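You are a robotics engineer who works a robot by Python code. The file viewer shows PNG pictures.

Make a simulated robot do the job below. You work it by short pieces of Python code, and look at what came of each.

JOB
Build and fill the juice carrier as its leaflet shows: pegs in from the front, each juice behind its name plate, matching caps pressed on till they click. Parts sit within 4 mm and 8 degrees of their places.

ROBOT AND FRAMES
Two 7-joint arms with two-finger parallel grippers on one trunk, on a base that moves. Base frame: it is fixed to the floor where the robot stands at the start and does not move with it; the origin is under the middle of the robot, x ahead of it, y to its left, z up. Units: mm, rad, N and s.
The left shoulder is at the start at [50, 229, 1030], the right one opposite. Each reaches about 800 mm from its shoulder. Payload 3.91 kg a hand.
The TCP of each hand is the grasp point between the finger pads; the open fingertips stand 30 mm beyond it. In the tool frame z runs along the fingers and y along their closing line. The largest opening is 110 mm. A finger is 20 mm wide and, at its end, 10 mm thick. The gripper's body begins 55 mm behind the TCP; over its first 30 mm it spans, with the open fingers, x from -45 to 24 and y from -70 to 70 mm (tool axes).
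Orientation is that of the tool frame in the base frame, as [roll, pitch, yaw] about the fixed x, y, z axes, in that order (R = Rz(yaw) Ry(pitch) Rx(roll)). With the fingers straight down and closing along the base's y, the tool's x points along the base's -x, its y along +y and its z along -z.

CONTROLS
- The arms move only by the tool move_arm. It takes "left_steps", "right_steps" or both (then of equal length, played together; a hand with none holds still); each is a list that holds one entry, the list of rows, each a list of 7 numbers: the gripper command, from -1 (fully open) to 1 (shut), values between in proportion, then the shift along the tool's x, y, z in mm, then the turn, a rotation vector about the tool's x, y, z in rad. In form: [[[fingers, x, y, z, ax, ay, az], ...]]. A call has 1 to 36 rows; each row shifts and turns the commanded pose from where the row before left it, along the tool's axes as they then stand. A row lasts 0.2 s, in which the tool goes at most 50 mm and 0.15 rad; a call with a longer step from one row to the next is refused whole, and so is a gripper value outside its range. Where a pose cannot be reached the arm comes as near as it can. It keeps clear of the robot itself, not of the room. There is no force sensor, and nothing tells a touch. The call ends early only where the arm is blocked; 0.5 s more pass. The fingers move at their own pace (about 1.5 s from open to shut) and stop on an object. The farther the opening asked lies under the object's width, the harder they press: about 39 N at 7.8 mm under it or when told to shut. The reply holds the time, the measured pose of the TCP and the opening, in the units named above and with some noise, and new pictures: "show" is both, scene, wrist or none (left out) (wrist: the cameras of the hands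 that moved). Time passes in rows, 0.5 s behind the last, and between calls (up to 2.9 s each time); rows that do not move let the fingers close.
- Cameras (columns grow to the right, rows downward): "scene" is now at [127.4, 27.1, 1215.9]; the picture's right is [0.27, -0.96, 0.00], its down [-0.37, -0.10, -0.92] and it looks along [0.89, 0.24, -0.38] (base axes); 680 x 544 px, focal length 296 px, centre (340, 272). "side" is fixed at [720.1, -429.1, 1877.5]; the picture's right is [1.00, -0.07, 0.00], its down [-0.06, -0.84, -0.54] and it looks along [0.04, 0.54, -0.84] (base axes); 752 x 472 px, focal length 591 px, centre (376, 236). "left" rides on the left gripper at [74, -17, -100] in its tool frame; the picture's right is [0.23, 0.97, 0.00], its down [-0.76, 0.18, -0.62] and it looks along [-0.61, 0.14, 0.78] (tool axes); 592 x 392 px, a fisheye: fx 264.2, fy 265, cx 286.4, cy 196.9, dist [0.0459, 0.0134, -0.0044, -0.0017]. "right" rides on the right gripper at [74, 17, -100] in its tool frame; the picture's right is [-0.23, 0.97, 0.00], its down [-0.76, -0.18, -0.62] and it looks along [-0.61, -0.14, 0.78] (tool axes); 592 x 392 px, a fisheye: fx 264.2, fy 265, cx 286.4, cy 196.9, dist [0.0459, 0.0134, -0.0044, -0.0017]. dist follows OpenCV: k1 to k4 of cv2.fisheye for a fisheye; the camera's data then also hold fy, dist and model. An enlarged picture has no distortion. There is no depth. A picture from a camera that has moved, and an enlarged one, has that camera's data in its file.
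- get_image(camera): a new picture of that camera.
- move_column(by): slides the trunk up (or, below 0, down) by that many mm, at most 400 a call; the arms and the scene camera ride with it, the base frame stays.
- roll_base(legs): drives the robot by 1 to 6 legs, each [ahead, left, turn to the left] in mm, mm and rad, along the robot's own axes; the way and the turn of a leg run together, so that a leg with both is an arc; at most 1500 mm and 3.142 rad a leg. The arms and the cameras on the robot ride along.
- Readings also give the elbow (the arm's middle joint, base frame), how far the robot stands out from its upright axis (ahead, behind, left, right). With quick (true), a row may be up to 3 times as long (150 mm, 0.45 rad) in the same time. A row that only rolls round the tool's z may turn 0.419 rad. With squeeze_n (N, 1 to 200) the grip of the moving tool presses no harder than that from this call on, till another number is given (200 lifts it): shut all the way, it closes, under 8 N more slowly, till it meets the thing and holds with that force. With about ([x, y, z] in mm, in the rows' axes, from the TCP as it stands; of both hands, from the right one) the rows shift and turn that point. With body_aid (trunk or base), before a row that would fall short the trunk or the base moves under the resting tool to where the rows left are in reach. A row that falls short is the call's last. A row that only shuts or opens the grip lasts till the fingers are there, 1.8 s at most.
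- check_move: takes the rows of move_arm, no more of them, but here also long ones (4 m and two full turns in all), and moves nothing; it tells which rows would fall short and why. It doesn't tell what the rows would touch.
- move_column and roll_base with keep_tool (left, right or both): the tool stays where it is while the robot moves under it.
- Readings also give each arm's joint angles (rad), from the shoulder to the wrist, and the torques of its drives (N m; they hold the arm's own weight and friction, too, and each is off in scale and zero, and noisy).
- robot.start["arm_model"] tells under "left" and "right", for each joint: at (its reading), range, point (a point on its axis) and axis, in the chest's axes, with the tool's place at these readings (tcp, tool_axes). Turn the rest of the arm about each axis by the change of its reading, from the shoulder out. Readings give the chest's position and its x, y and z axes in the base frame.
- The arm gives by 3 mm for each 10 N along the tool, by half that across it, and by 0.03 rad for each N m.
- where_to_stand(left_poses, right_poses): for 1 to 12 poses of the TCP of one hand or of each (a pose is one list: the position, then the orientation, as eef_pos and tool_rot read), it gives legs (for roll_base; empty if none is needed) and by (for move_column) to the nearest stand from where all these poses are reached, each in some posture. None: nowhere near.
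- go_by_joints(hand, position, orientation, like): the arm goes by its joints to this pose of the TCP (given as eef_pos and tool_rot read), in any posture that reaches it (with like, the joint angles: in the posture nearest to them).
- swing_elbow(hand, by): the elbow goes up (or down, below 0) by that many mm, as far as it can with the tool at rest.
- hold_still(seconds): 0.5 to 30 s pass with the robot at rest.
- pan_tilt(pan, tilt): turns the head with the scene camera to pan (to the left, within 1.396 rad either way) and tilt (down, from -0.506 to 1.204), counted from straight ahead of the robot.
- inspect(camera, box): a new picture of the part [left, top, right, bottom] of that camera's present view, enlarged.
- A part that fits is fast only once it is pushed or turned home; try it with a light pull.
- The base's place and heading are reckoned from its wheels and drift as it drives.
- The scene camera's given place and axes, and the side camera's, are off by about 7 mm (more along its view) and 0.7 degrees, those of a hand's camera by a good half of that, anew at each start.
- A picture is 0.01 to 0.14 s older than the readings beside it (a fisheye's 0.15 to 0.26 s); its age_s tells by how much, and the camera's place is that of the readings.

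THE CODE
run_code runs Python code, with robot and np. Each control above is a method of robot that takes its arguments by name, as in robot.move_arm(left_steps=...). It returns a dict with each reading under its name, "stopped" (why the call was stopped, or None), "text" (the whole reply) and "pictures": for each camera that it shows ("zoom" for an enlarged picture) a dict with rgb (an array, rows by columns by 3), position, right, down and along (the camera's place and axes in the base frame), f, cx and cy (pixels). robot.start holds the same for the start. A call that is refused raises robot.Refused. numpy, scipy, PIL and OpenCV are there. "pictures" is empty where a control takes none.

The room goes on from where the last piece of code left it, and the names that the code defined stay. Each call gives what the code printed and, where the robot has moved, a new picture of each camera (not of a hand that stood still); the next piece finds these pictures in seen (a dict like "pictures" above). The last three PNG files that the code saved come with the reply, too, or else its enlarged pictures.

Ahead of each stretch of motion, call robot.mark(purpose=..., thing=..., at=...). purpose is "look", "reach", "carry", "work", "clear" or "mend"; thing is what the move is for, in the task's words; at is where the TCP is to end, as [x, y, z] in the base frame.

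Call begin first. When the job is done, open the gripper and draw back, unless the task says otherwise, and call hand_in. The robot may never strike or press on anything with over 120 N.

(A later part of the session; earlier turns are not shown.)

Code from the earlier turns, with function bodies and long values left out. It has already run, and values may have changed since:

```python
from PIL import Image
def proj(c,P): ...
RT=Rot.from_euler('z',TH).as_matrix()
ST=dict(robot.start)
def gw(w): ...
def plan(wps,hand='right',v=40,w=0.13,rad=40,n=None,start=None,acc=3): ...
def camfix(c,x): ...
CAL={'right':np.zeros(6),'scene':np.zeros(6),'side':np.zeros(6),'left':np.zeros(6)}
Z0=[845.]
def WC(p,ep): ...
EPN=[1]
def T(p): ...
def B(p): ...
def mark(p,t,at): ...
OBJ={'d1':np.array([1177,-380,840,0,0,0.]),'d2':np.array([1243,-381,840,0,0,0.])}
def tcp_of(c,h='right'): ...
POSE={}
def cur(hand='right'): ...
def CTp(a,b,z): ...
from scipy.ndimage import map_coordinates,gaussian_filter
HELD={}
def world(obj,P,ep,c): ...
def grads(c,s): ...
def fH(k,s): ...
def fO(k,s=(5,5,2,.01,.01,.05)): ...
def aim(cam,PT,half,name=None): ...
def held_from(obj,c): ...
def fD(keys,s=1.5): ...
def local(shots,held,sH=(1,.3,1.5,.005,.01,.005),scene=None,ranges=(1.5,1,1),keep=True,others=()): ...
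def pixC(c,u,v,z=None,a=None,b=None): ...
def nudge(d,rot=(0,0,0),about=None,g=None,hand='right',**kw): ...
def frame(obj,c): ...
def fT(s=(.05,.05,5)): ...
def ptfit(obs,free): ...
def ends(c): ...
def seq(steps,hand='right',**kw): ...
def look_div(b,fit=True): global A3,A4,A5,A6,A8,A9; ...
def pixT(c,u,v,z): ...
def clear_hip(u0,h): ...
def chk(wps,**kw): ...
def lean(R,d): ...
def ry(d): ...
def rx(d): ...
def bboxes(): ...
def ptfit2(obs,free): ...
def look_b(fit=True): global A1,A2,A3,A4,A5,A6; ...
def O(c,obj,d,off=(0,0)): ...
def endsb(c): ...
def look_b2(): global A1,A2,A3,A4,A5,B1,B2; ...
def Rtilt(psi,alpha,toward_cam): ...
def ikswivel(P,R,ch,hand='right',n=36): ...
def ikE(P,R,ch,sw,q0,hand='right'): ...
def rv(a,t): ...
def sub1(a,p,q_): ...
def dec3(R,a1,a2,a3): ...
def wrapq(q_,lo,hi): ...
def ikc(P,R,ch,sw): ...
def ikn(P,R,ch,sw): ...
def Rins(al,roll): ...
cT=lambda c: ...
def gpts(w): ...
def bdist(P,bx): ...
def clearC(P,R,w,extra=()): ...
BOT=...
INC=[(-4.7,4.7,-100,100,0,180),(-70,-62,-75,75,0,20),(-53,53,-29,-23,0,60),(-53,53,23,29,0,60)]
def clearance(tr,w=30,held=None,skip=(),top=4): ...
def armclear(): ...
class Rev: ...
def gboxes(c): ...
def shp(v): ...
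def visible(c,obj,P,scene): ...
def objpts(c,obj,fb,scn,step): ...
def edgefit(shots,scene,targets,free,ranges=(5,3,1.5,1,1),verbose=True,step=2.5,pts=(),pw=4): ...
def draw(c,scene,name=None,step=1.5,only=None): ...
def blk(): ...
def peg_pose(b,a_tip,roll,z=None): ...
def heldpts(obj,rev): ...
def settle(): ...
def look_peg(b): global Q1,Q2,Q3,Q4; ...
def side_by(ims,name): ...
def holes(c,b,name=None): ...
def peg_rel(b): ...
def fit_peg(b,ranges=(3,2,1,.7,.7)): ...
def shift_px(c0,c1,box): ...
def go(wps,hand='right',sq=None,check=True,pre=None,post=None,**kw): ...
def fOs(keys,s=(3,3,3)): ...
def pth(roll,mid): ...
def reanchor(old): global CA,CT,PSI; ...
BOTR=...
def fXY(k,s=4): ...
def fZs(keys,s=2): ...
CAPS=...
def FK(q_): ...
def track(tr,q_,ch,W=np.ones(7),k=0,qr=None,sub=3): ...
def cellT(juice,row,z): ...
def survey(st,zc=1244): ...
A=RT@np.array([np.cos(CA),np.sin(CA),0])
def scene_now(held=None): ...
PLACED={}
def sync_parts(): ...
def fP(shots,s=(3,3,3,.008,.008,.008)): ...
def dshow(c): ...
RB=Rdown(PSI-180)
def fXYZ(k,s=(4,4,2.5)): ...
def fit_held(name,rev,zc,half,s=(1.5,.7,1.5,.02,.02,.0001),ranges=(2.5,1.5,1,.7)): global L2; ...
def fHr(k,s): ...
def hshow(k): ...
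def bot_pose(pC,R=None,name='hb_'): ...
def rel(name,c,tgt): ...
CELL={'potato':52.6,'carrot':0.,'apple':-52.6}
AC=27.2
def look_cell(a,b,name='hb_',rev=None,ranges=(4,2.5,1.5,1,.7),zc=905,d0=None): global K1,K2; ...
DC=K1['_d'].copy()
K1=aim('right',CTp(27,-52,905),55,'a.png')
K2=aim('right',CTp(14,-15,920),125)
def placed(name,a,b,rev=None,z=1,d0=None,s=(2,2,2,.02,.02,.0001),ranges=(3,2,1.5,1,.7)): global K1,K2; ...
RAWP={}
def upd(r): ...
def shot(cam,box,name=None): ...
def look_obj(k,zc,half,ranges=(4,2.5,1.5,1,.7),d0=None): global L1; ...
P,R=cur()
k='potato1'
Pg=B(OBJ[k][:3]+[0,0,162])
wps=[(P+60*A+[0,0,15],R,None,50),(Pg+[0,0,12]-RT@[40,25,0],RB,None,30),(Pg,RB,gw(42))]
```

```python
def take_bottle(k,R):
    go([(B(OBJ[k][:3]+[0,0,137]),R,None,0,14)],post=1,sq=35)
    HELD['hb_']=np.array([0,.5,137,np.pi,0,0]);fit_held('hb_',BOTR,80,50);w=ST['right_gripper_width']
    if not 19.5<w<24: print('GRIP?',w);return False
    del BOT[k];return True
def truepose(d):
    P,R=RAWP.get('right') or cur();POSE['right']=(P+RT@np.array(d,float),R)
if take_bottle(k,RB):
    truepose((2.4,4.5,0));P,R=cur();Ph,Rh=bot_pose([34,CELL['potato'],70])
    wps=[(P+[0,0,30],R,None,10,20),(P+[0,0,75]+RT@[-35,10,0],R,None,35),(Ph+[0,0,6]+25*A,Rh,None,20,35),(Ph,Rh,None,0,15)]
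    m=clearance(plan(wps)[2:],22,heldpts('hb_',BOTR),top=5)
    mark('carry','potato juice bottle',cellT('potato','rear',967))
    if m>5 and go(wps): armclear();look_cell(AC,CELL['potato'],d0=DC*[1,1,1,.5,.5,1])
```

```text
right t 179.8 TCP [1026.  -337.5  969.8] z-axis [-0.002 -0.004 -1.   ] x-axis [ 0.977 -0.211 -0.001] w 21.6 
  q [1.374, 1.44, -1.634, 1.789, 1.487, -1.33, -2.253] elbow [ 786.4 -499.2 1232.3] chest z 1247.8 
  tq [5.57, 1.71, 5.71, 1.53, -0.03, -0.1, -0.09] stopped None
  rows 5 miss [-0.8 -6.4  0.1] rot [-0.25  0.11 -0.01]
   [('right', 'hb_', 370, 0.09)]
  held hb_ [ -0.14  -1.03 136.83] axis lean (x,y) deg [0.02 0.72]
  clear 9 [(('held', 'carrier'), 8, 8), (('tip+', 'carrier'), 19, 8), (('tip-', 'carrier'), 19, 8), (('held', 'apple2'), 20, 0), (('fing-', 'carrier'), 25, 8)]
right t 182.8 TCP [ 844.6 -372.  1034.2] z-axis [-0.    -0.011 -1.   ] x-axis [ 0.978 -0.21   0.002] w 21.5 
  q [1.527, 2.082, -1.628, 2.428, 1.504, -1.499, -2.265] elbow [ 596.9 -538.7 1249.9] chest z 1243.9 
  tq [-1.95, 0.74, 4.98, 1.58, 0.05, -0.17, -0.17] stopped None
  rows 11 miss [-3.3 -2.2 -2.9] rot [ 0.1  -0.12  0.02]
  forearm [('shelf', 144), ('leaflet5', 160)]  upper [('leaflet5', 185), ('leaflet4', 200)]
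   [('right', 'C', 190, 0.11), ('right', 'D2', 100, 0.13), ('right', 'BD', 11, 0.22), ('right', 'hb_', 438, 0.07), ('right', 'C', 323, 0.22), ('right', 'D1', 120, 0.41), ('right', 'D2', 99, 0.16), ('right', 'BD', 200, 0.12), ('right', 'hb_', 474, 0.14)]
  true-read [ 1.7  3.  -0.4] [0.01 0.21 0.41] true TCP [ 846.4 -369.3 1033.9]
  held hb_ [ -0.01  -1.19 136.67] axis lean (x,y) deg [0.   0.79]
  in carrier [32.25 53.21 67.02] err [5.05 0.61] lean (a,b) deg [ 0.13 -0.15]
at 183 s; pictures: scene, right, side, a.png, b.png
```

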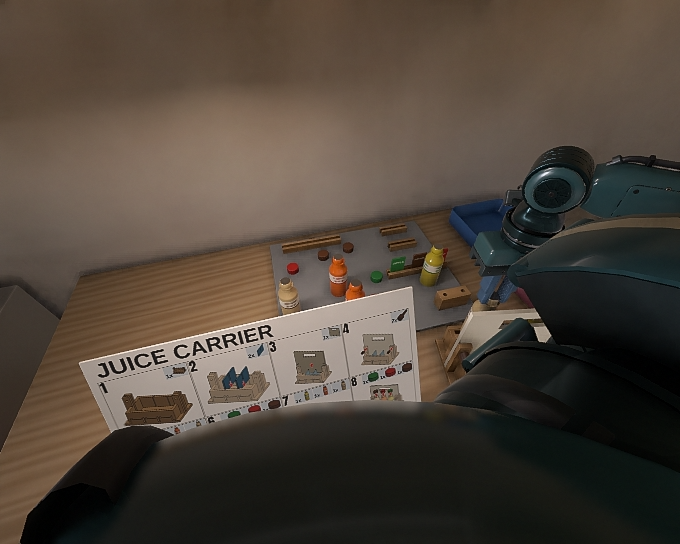

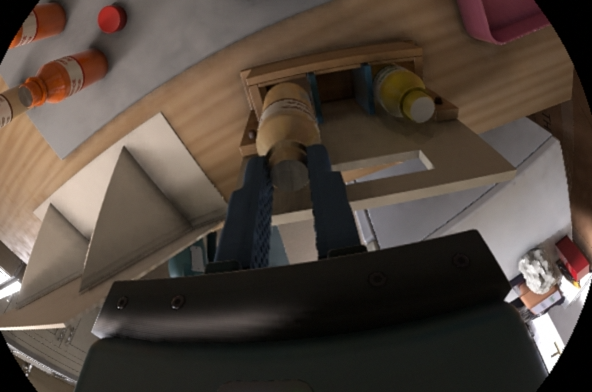

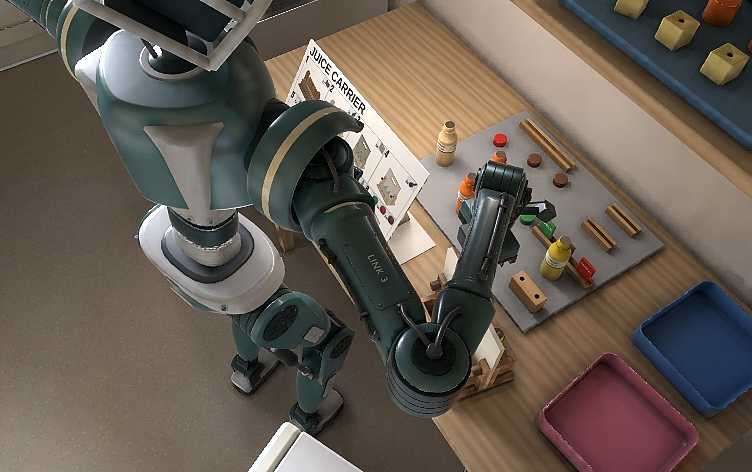

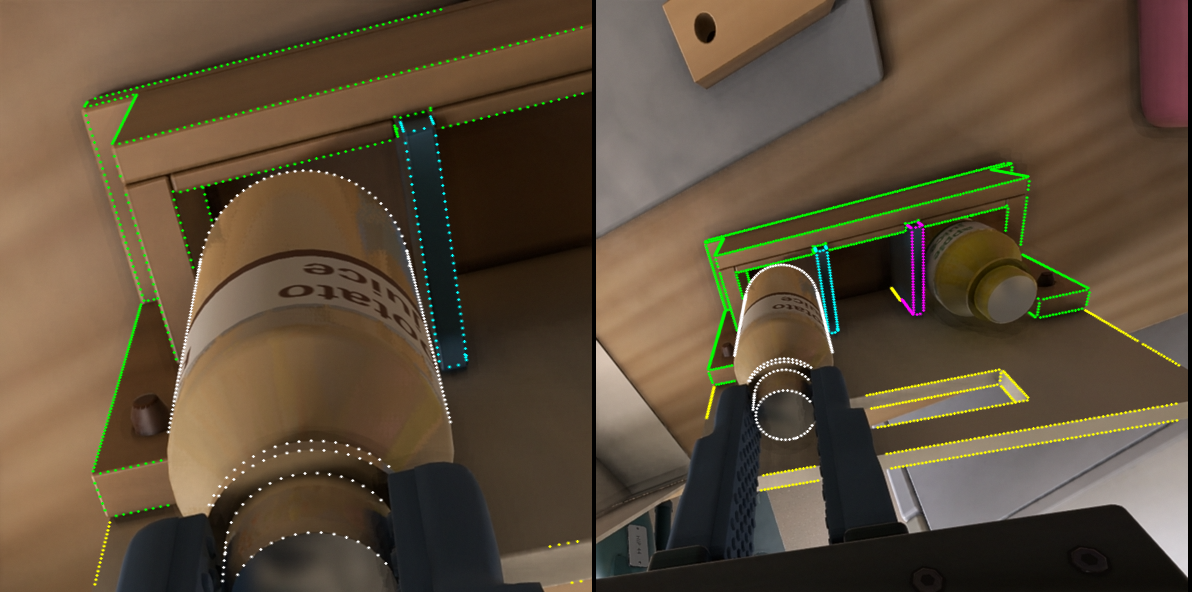

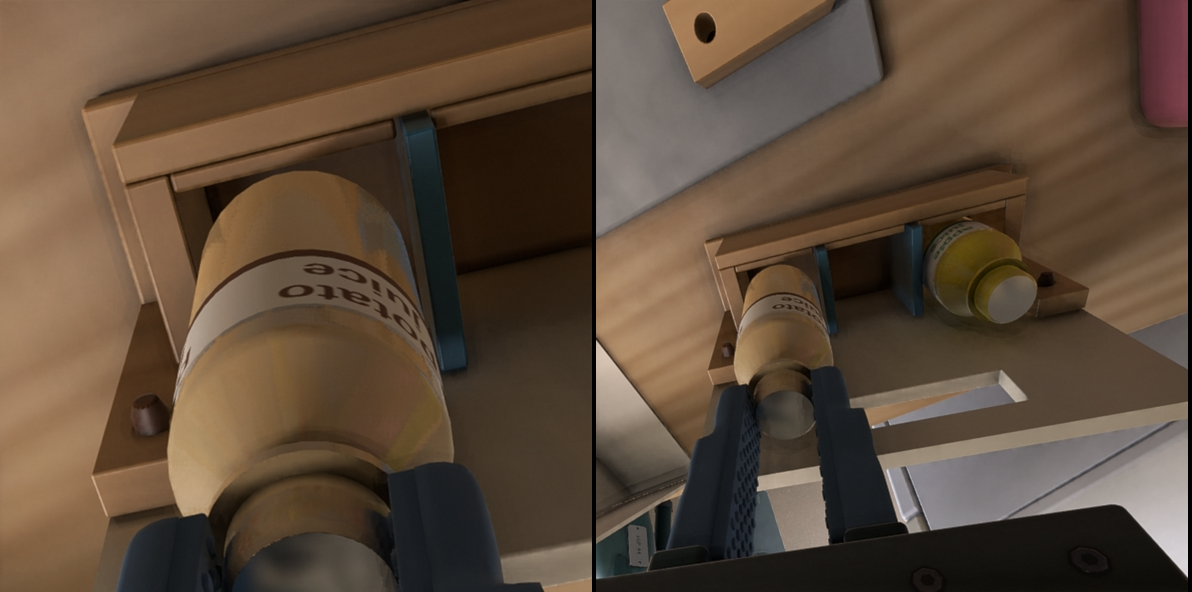

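```python
def lower_bottle(a,b,R=None):
    go([(*bot_pose([a,b,64],R),None,2,6),(*bot_pose([a,b,44],R),None,0,8),(*bot_pose([a,b,8],R),None,0,14),(*bot_pose([a,b,.6],R),None,0,5)])
    return look_cell(a,b,d0=K1['_d'],zc=895,ranges=(2.5,1.5,1,.7))
lower_bottle(AC,52.6)
```

```text
right t 185.6 TCP [ 839.4 -372.4  969.8] z-axis [ 0.001 -0.01  -1.   ] x-axis [ 0.976 -0.219  0.003] w 21.5 
  q [1.468, 2.035, -1.874, 2.393, 1.297, -1.278, -2.211] elbow [ 608.1 -540.1 1254.7] chest z 1245.8 
  tq [-1.86, 0.41, 4.49, 2.31, -0.06, 0.0, -0.13] stopped None
  rows 10 miss [-1.7 -4.   2.3] rot [ 0.2  -0.23 -0.51]
   [('right', 'C', 183, 0.12), ('right', 'D2', 104, 0.09), ('right', 'BD', 8, 0.2), ('right', 'hb_', 425, 0.06), ('right', 'C', 327, 0.38), ('right', 'D1', 110, 0.6), ('right', 'D2', 105, 0.26), ('right', 'BD', 120, 0.16), ('right', 'hb_', 416, 0.34)]
  true-read [ 1.4  4.1 -1. ] [0.01 0.24 0.48] true TCP [ 840.7 -368.3  968.9]
  held hb_ [  0.09  -1.16 136.57] axis lean (x,y) deg [-0.06  0.8 ]
  in carrier [26.77 53.07  2.13] err [-0.43  0.47] lean (a,b) deg [-0.   -0.21]
at 186 s; pictures: scene, right, side, a.png, b.png
```

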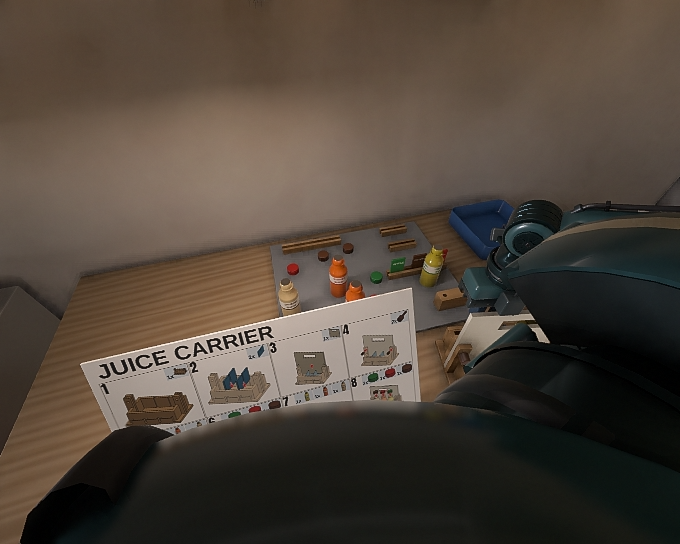

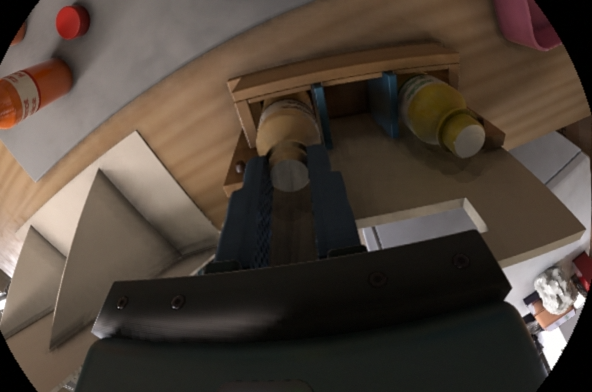

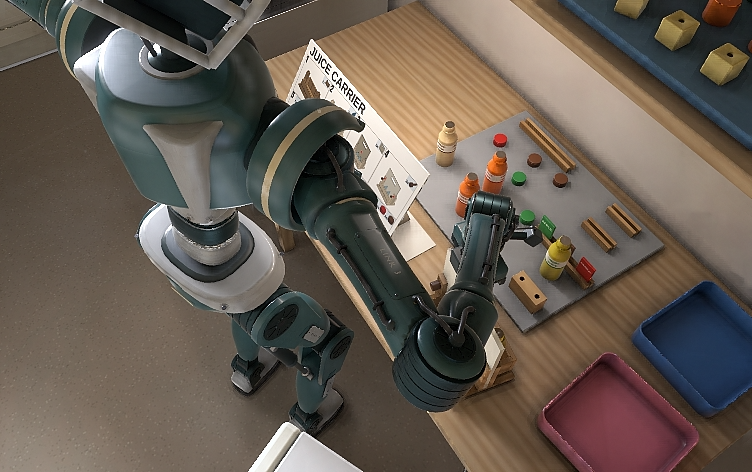

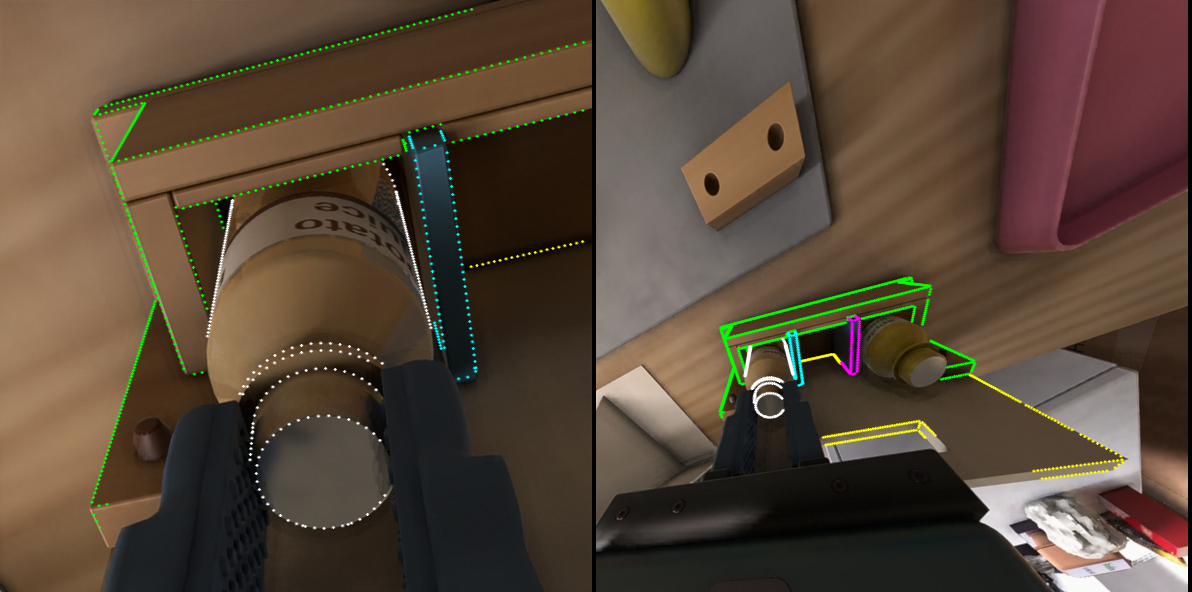

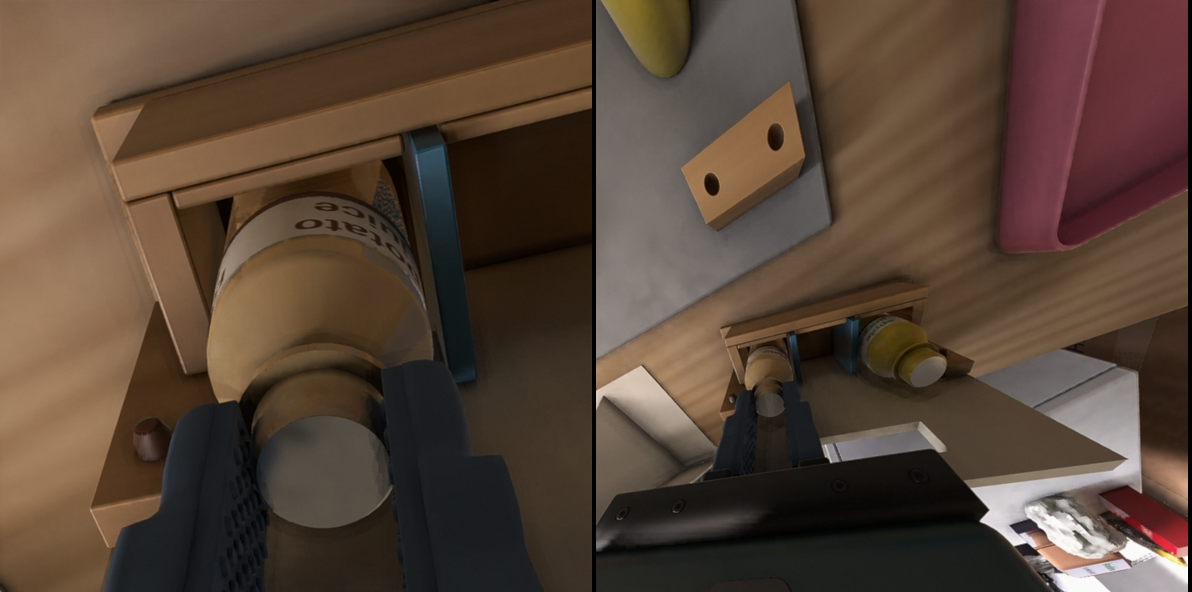

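```python
def note_placed(name,c=None):
    c=c or K1;p=WC(frame('hb_',c)[1],c['ep']);OBJ[name]=np.r_[CTp(p[0],p[1],Z0[0]+1.2),0,0,0];PLACED[name]=BOTR
note_placed('potatoR')
P,R=cur();k='carrot1';Pg=B(OBJ[k][:3]+[0,0,162])
mark('clear','potato juice bottle',T(P)+[0,0,35])
wps=[(P+[0,0,22],R,None,5,14),(P+[0,0,48]+25*A,R,gw(42),25),(B([990,-270,1020]),RB,None,60),(Pg,RB,gw(42))]
m=clearance(plan(wps)[2:],42,top=4);mark('reach','carrot juice bottle',T(Pg)-[0,0,25])
if go(wps,pre=gw(36)): armclear();look_obj(k,85,50,d0=(2,5,1),ranges=(6,4,2.5,1.5,1,.7))
```

```text
clear 10 [(('tip-', 'carrot1n'), 14, 9), (('tip+', 'carrot1n'), 14, 9), (('fing+', 'carrier'), 23, 0), (('fing-', 'carrier'), 23, 0)]
right t 189.4 TCP [1071.1 -167.5  994.4] z-axis [-0.002 -0.004 -1.   ] x-axis [ 0.975 -0.22  -0.001] w 41.4 
  q [1.497, 0.974, -1.662, 1.648, 1.517, -1.428, -1.923] elbow [ 891.7 -407.1 1229.1] chest z 1246.4 
  tq [9.81, 0.53, 6.08, 1.56, -0.09, -0.01, -0.09] stopped None
  rows 13 miss [-0.1 -5.2  0.3] rot [-0.23  0.11 -0.56]
  forearm [('shelf', 135), ('leaflet5', 140)]  upper [('shelf', 122), ('leaflet5', 134)]
   [('right', 'carrot1', 343, 0.21)]
  true-read [0.1 5.3 1. ] [ 0.  0. -0.] true TCP [1071.4 -161.9  995.2]
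carrot1 in tool [ -0.1  -0.1 163.1]
at 190 s; pictures: scene, right, side, a.png
```

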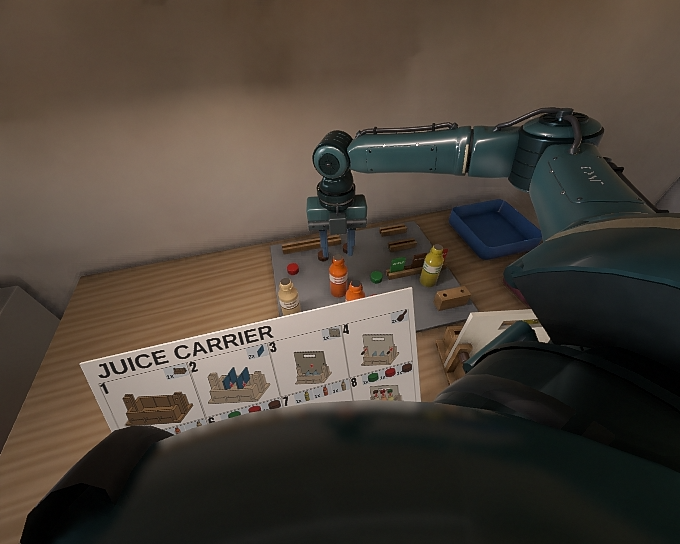

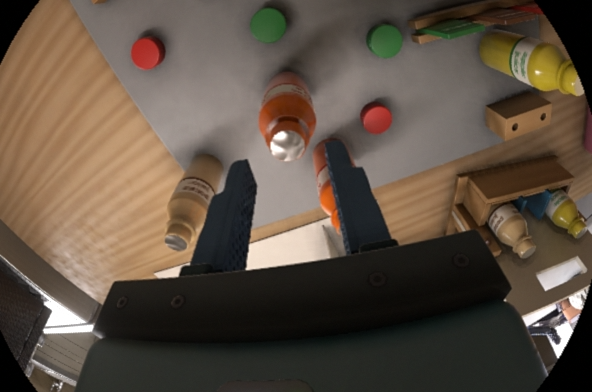

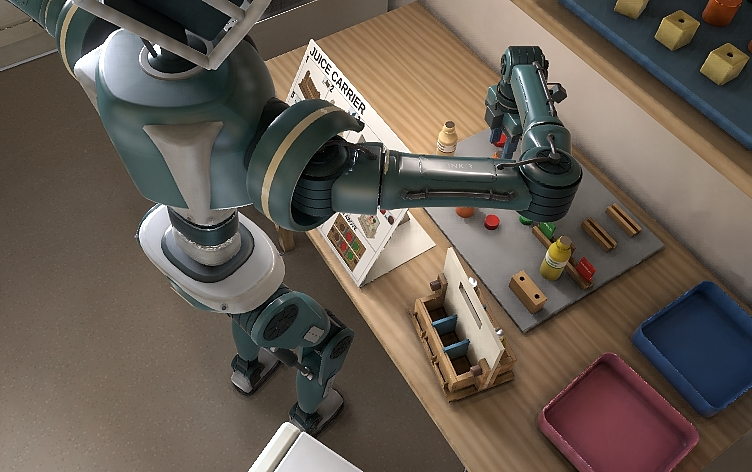

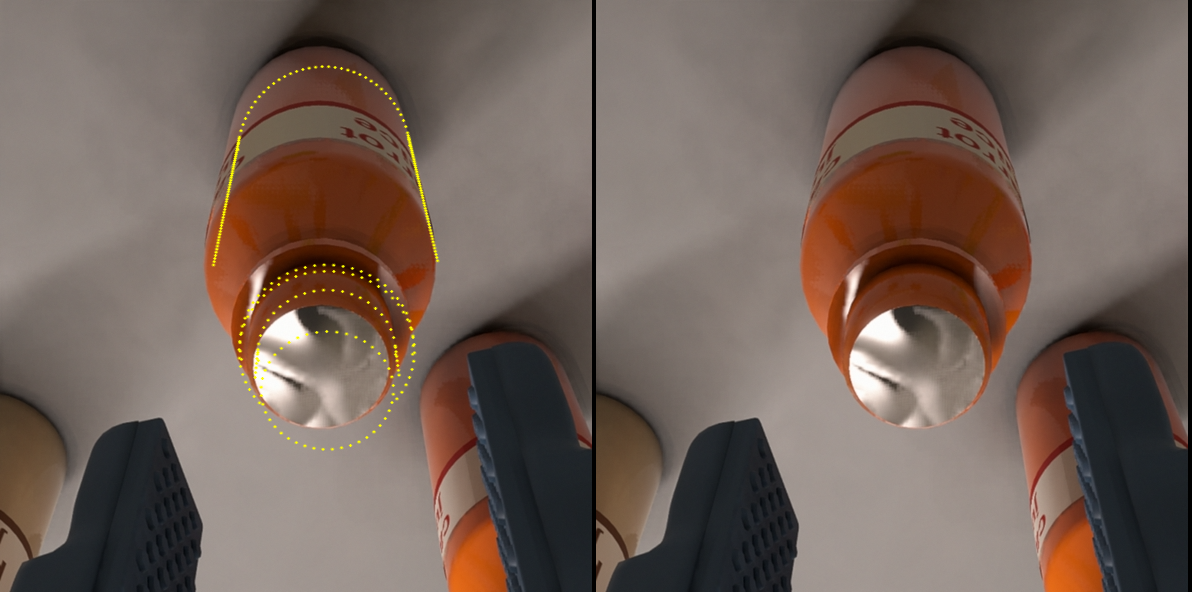

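```python
def coarse(c,S,objs,rng=10,st=.7):
    """horizontal shift of the things (table axes) that best meets the picture's edges"""
    cc=camfix(c,CAL[c['cam']]);scn={k:shp(v) for k,v in S.items()};Ws=[];Ns=[]
    for k in objs:
        fn,P,D=objpts(c,k,S[k],scn,1.5 if isinstance(S[k],Rev) else 3)
        if len(P)<4: continue
        W=world(k,P,c['ep'],c);t=proj(cc,world(k,P+.3*D,c['ep'],c))-proj(cc,W);t/=np.linalg.norm(t,axis=1)[:,None]+1e-9;Ws.append(W);Ns.append(np.c_[-t[:,1],t[:,0]])
    W=np.concatenate(Ws);n=np.concatenate(Ns);G=grads(c,2.0);res=[]
    for du in np.arange(-rng,rng+.01,st):
        for dv in np.arange(-rng,rng+.01,st):
            uv=proj(cc,W+RT@[du,dv,0]);g=sum((map_coordinates(gx,[uv[:,1],uv[:,0]],order=1)*n[:,0]+map_coordinates(gy,[uv[:,1],uv[:,0]],order=1)*n[:,1])**2 for gx,gy in G)
            res.append((np.minimum(np.sqrt(g),.05).mean(),du,dv))
    res.sort(reverse=True);return np.array([res[0][1],res[0][2],0])
def look_obj(k,zc,half,ranges=(1.5,1,.7),d0=(0,5,0),again=False):
    """true pose of the hand against one thing on the mat"""
    global L1
    if not again: settle();L1=aim('right',OBJ[k][:3]+[0,0,zc],half)
    S=scene_now();g=fP([L1],(4,4,3,.001,.001,.0005));g[1](np.r_[RT@np.array(d0,float),0,0,0])
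    s=coarse(L1,S,[k]);g[1](np.r_[RT@(np.array(d0,float)-s),0,0,0])
    edgefit([L1],S,[k],[g],ranges=ranges,step=4);dshow(L1);print(k,'in tool',np.round(held_from(k,L1)[:3],1));POSE['right']=L1['tcp']
    side_by([draw(L1,S,only=[k]),L1['rgb']],'a.png')
look_obj(k,85,50,d0=(0,5,1),again=True)
```

```text
[('right', 'carrot1', 446, 0.19)]
  true-read [-4.3  6.3  0.4] [-0.03  0.    0.  ] true TCP [1067.  -161.   994.7]
carrot1 in tool [  4.4  -0.2 162.6]
at 190 s; pictures: a.png
```

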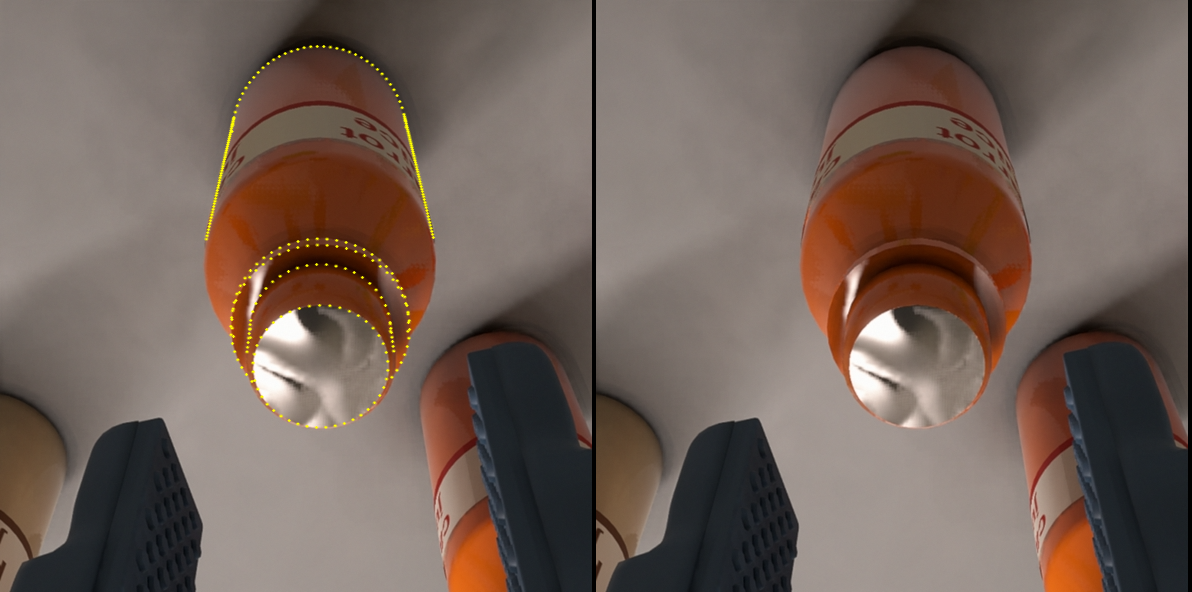

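```python
def add_inc(a,b,top=119):
    INC.extend([(a-21,a+21,b-15,b+15,0,90),(a-15,a+15,b-21,b+21,0,90),(a-15,a+15,b-15,b+15,90,top)])
add_inc(AC,-52);add_inc(AC,53)
if take_bottle(k,RB):
    truepose((1,5,0));P,R=cur();Ph,Rh=bot_pose([34,0,70])
    wps=[(P+[0,0,32],R,None,12,20),(B([1050,-262,1030]),R,None,60),(Ph+[0,0,4]+55*A,Rh,None,35,38),(Ph,Rh,None,0,18)]
    m=clearance(plan(wps)[2:],22,heldpts('hb_',BOTR),top=5)
    mark('carry','carrot juice bottle',cellT('carrot','rear',967))
    if m>5 and go(wps): armclear();look_cell(AC,0,d0=DC*[1,1,1,.5,.5,1])
```

```text
right t 192.2 TCP [1076.9 -169.3  967.6] z-axis [-0.     0.005 -1.   ] x-axis [ 0.977 -0.212 -0.001] w 21.7 
  q [1.454, 0.962, -1.689, 1.606, 1.496, -1.356, -1.957] elbow [ 896.7 -399.1 1224.1] chest z 1248.1 
  tq [10.09, 0.36, 5.69, 1.4, 0.02, -0.14, -0.14] stopped None
  rows 5 miss [ 5.7 -7.  -1.5] rot [ 0.29  0.   -0.09]
   [('right', 'hb_', 366, 0.11)]
  held hb_ [ -0.39  -0.45 136.05] axis lean (x,y) deg [-0.55  0.34]
  clear 14 [(('held', 'carrier'), 8, 13), (('tip-', 'carrier'), 21, 13), (('tip+', 'carrier'), 21, 13), (('fing-', 'carrier'), 26, 13), (('fing+', 'carrier'), 26, 13)]
right t 196.4 TCP [ 835.5 -425.  1038.9] z-axis [-0.006 -0.006 -1.   ] x-axis [ 0.977 -0.211 -0.004] w 21.7 
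  q [1.595, 2.213, -1.649, 2.321, 1.515, -1.546, -2.505] elbow [ 557.6 -530.4 1239.2] chest z 1246.8 
  tq [-3.16, -0.86, 5.33, 1.35, 0.07, -0.21, -0.05] stopped None
  rows 16 miss [-2.8 -3.   2.6] rot [-0.15 -0.29 -0.02]
  forearm [('shelf', 141), ('board', 172)]  upper [('leaflet5', 187), ('leaflet4', 202)]
   [('right', 'C', 122, 0.1), ('right', 'D1', 77, 0.07), ('right', 'D2', 53, 0.31), ('right', 'hb_', 428, 0.07), ('right', 'C', 361, 0.26), ('right', 'D1', 73, 0.22), ('right', 'D2', 57, 0.49), ('right', 'BD', 163, 0.11), ('right', 'hb_', 486, 0.18)]
  true-read [3.4 1.6 0.1] [-0.06  0.25  0.52] true TCP [ 839.  -423.5 1039. ]
  held hb_ [ -1.12  -0.76 135.6 ] axis lean (x,y) deg [-0.04  0.53]
  in carrier [34.5  -1.54 73.21] err [ 7.3  -1.54] lean (a,b) deg [0.44 0.02]
at 197 s; pictures: scene, right, side, a.png, b.png
```

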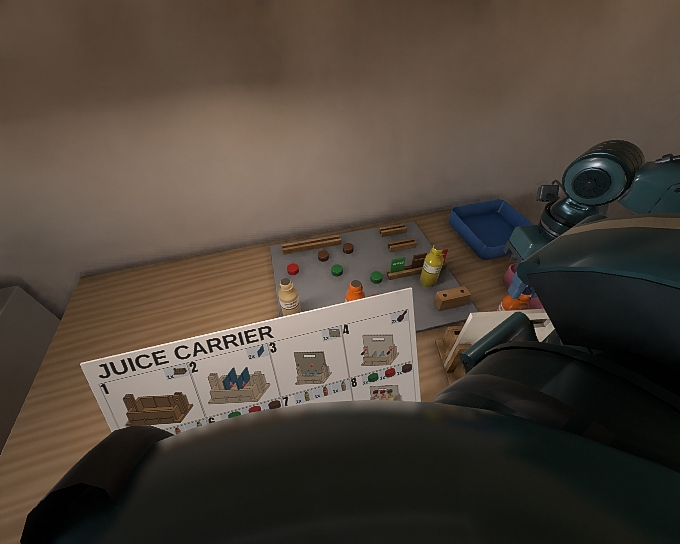

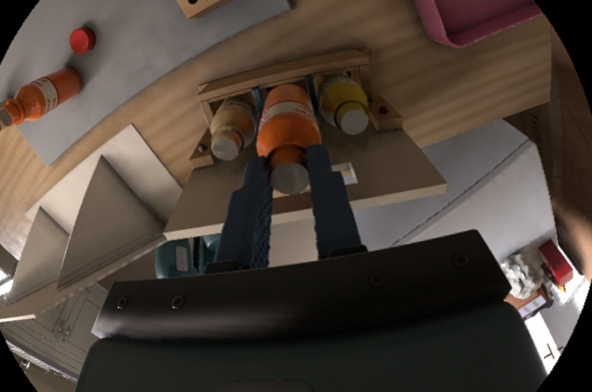

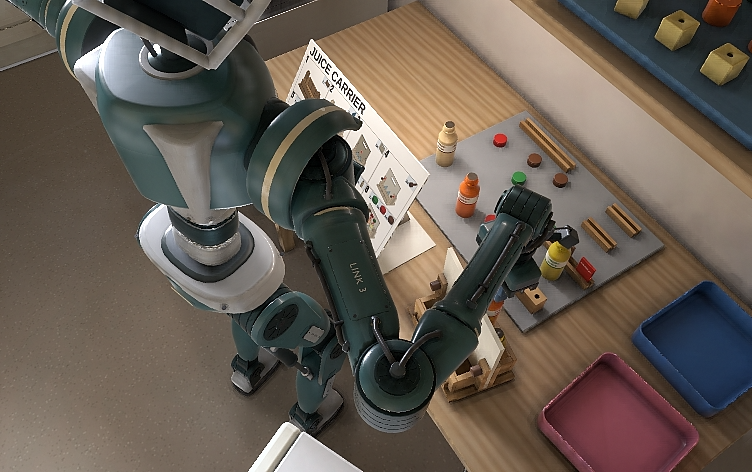

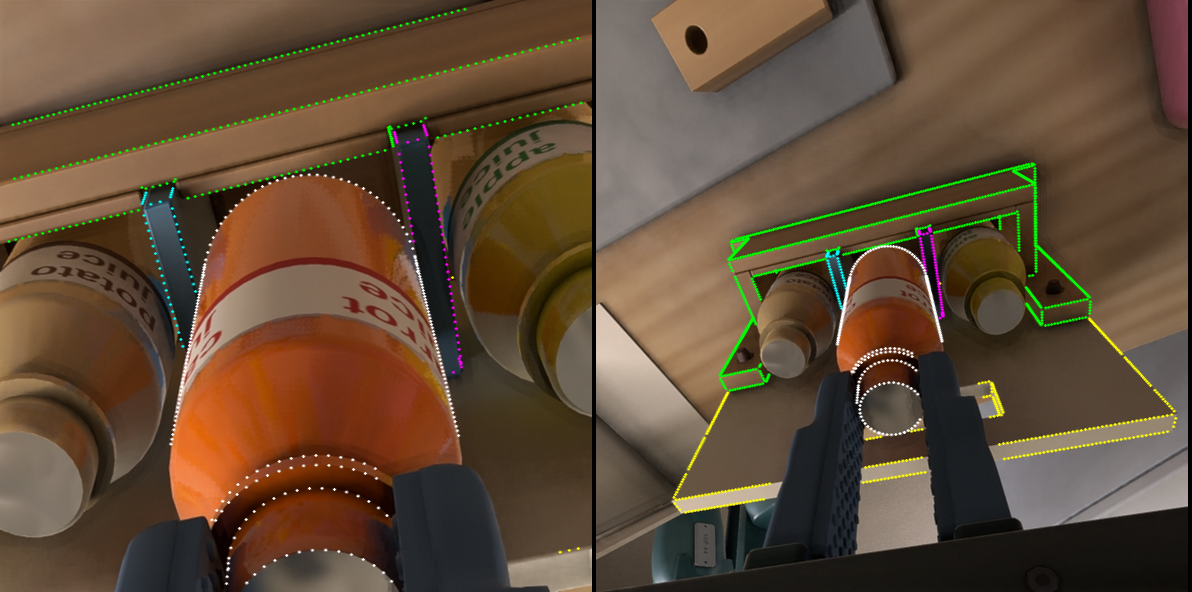

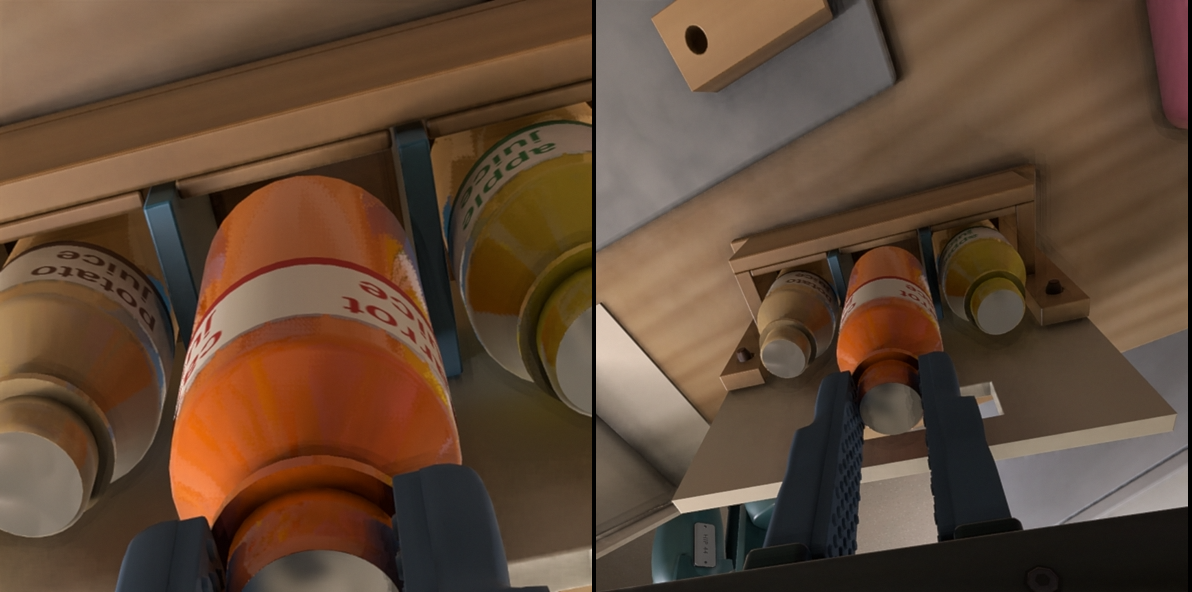

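```python
def lower_bottle(a,b,R=None,z=1.0):
    go([(*bot_pose([a,b,65],R),None,2,6),(*bot_pose([a,b,44],R),None,0,8),(*bot_pose([a,b,8],R),None,0,14),(*bot_pose([a,b,z],R),None,0,5)])
    return look_cell(a,b,d0=K1['_d'],zc=895,ranges=(2.5,1.5,1,.7))
lower_bottle(AC,0,z=1.2)
```

```text
right t 199.3 TCP [ 828.7 -422.9  967.3] z-axis [ 0.001 -0.007 -1.   ] x-axis [ 0.977 -0.212  0.002] w 21.8 
  q [1.553, 2.196, -1.901, 2.304, 1.335, -1.312, -2.475] elbow [ 564.7 -531.  1240.5] chest z 1243.5 
  tq [-3.98, -0.56, 4.05, 2.48, -0.09, -0.02, -0.08] stopped None
  rows 11 miss [-2.5 -2.6  0.3] rot [ 0.12 -0.2  -0.09]
   [('right', 'C', 121, 0.07), ('right', 'D1', 84, 0.06), ('right', 'D2', 67, 0.12), ('right', 'hb_', 418, 0.08), ('right', 'C', 306, 0.24), ('right', 'D1', 84, 0.24), ('right', 'D2', 67, 0.61), ('right', 'BD', 60, 0.19), ('right', 'hb_', 401, 0.27)]
  true-read [2.6 1.5 0.3] [-0.09  0.29  0.52] true TCP [ 831.3 -421.2  967.7]
  held hb_ [ -1.17  -0.8  135.41] axis lean (x,y) deg [0.02 0.53]
  in carrier [27.26 -0.93  2.13] err [ 0.06 -0.93] lean (a,b) deg [0.14 0.02]
at 200 s; pictures: scene, right, side, a.png, b.png
```

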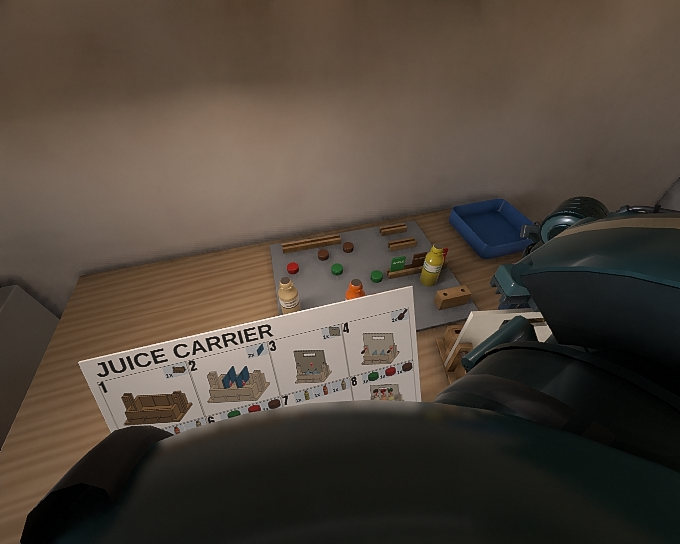

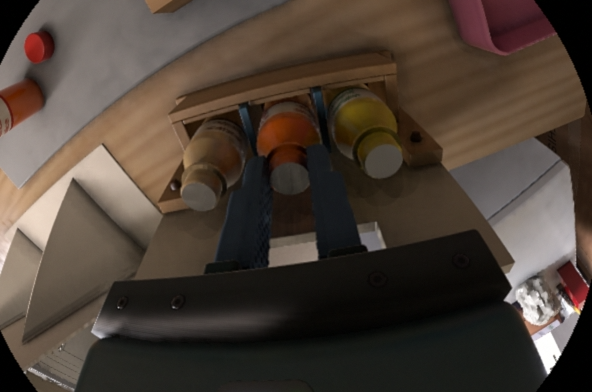

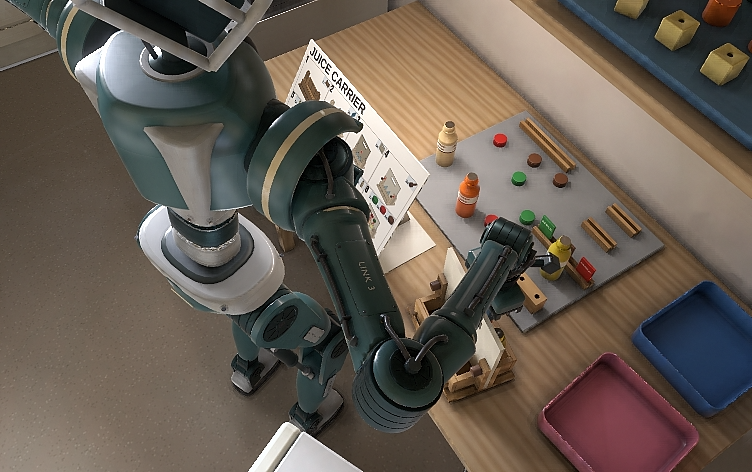

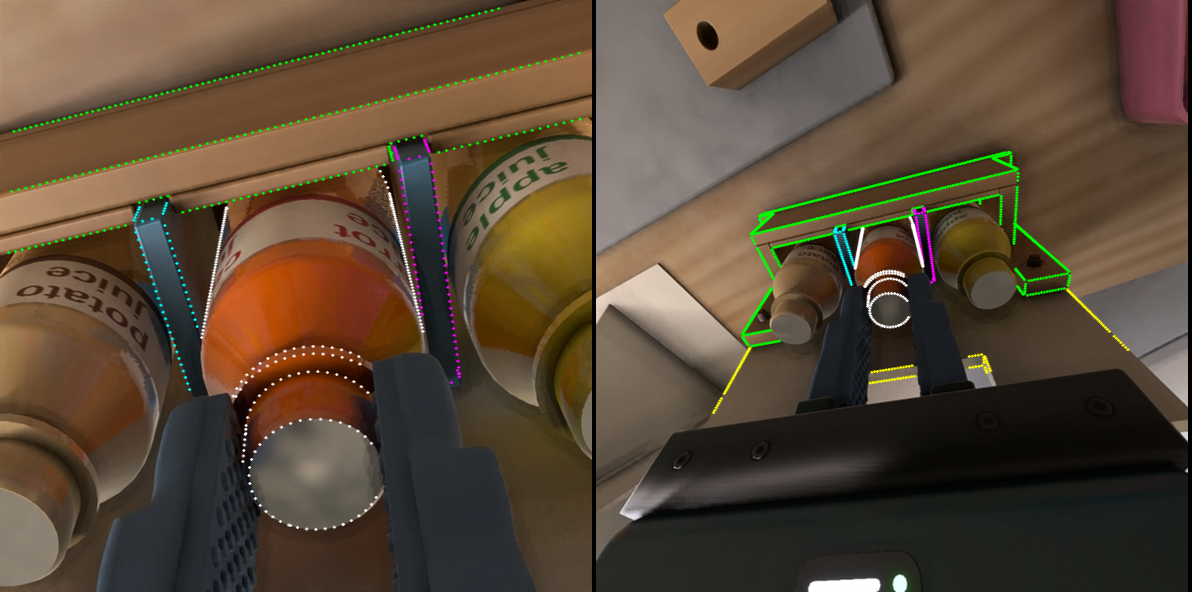

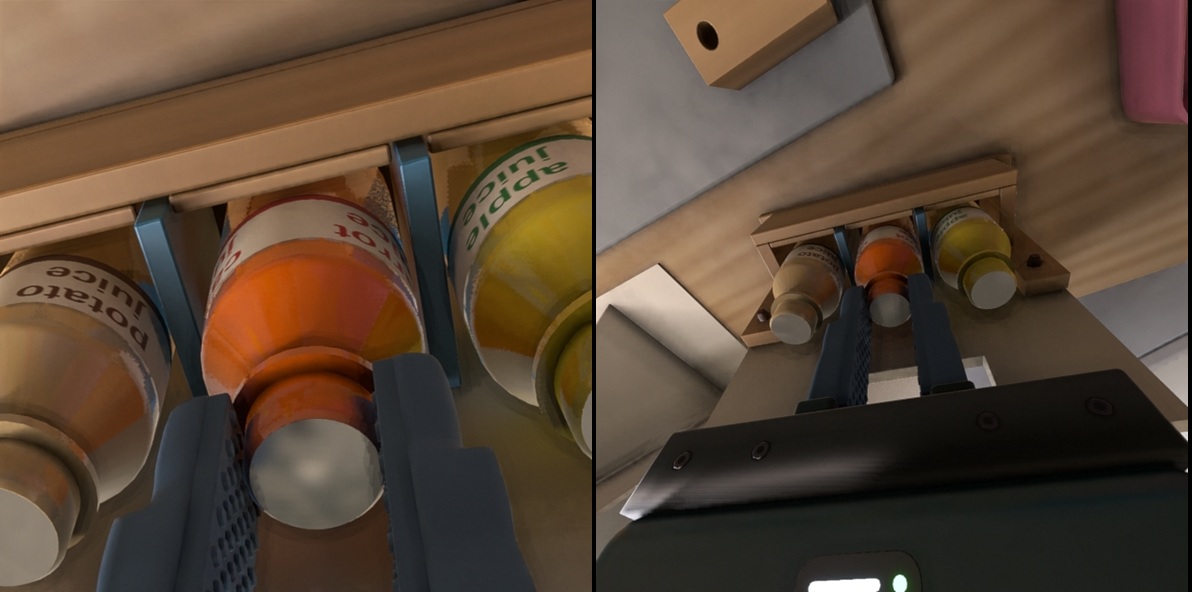

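```python
note_placed('carrotR');add_inc(AC,-1)
for k in CAPS: OBJ[k][2]=832.5
P,R=cur();k='green1';Pg=B(OBJ[k][:3]+[3,0,58])
mark('clear','carrot juice bottle',T(P)+[0,0,35])
wps=[(P+[0,0,22],R,None,5,14),(P+[0,0,45]+25*A,R,gw(42),25),(B([1075,-265,985]),RB,gw(50),70),(Pg+[0,0,35]-RT@[6,8,0],RB,None,20,35),(Pg,RB,None,0,25)]
m=clearance(plan(wps)[2:],50,top=4);mark('reach','green cap',T(Pg)-[0,0,25])
if m>5 and go(wps,pre=gw(36)): armclear();look_obj(k,10,30,d0=(-4,6,0));L0=shot('right',[150,0,450,230],'b.png')
```

```text
clear 14 [(('tip-', 'carrier'), 22, 0), (('tip+', 'carrier'), 23, 0), (('fing-', 'carrier'), 25, 0), (('fing+', 'carrier'), 26, 0)]
right t 203.9 TCP [1144.9 -179.9  889.3] z-axis [ 0.005  0.002 -1.   ] x-axis [ 0.976 -0.218  0.005] w 49.5 
  q [1.372, 0.756, -1.794, 1.138, 1.585, -1.18, -2.21] elbow [ 921.6 -344.8 1192.1] chest z 1245.1 
  tq [12.18, 1.24, 4.85, 1.07, -0.11, 0.02, -0.06] stopped None
  rows 17 miss [ 3.7 -6.3 -1.2] rot [ 0.1  -0.3  -0.44]
  forearm [('leaflet5', 120), ('leaflet4', 143)]  upper [('leaflet5', 94), ('leaflet4', 131)]
   [('right', 'green1', 160, 0.15)]
  true-read [-2.4  8.4  1. ] [0. 0. 0.] true TCP [1142.2 -171.7  890.5]
green1 in tool [-4.   2.9 58. ]
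at 204 s; pictures: scene, right, side, a.png, b.png
```

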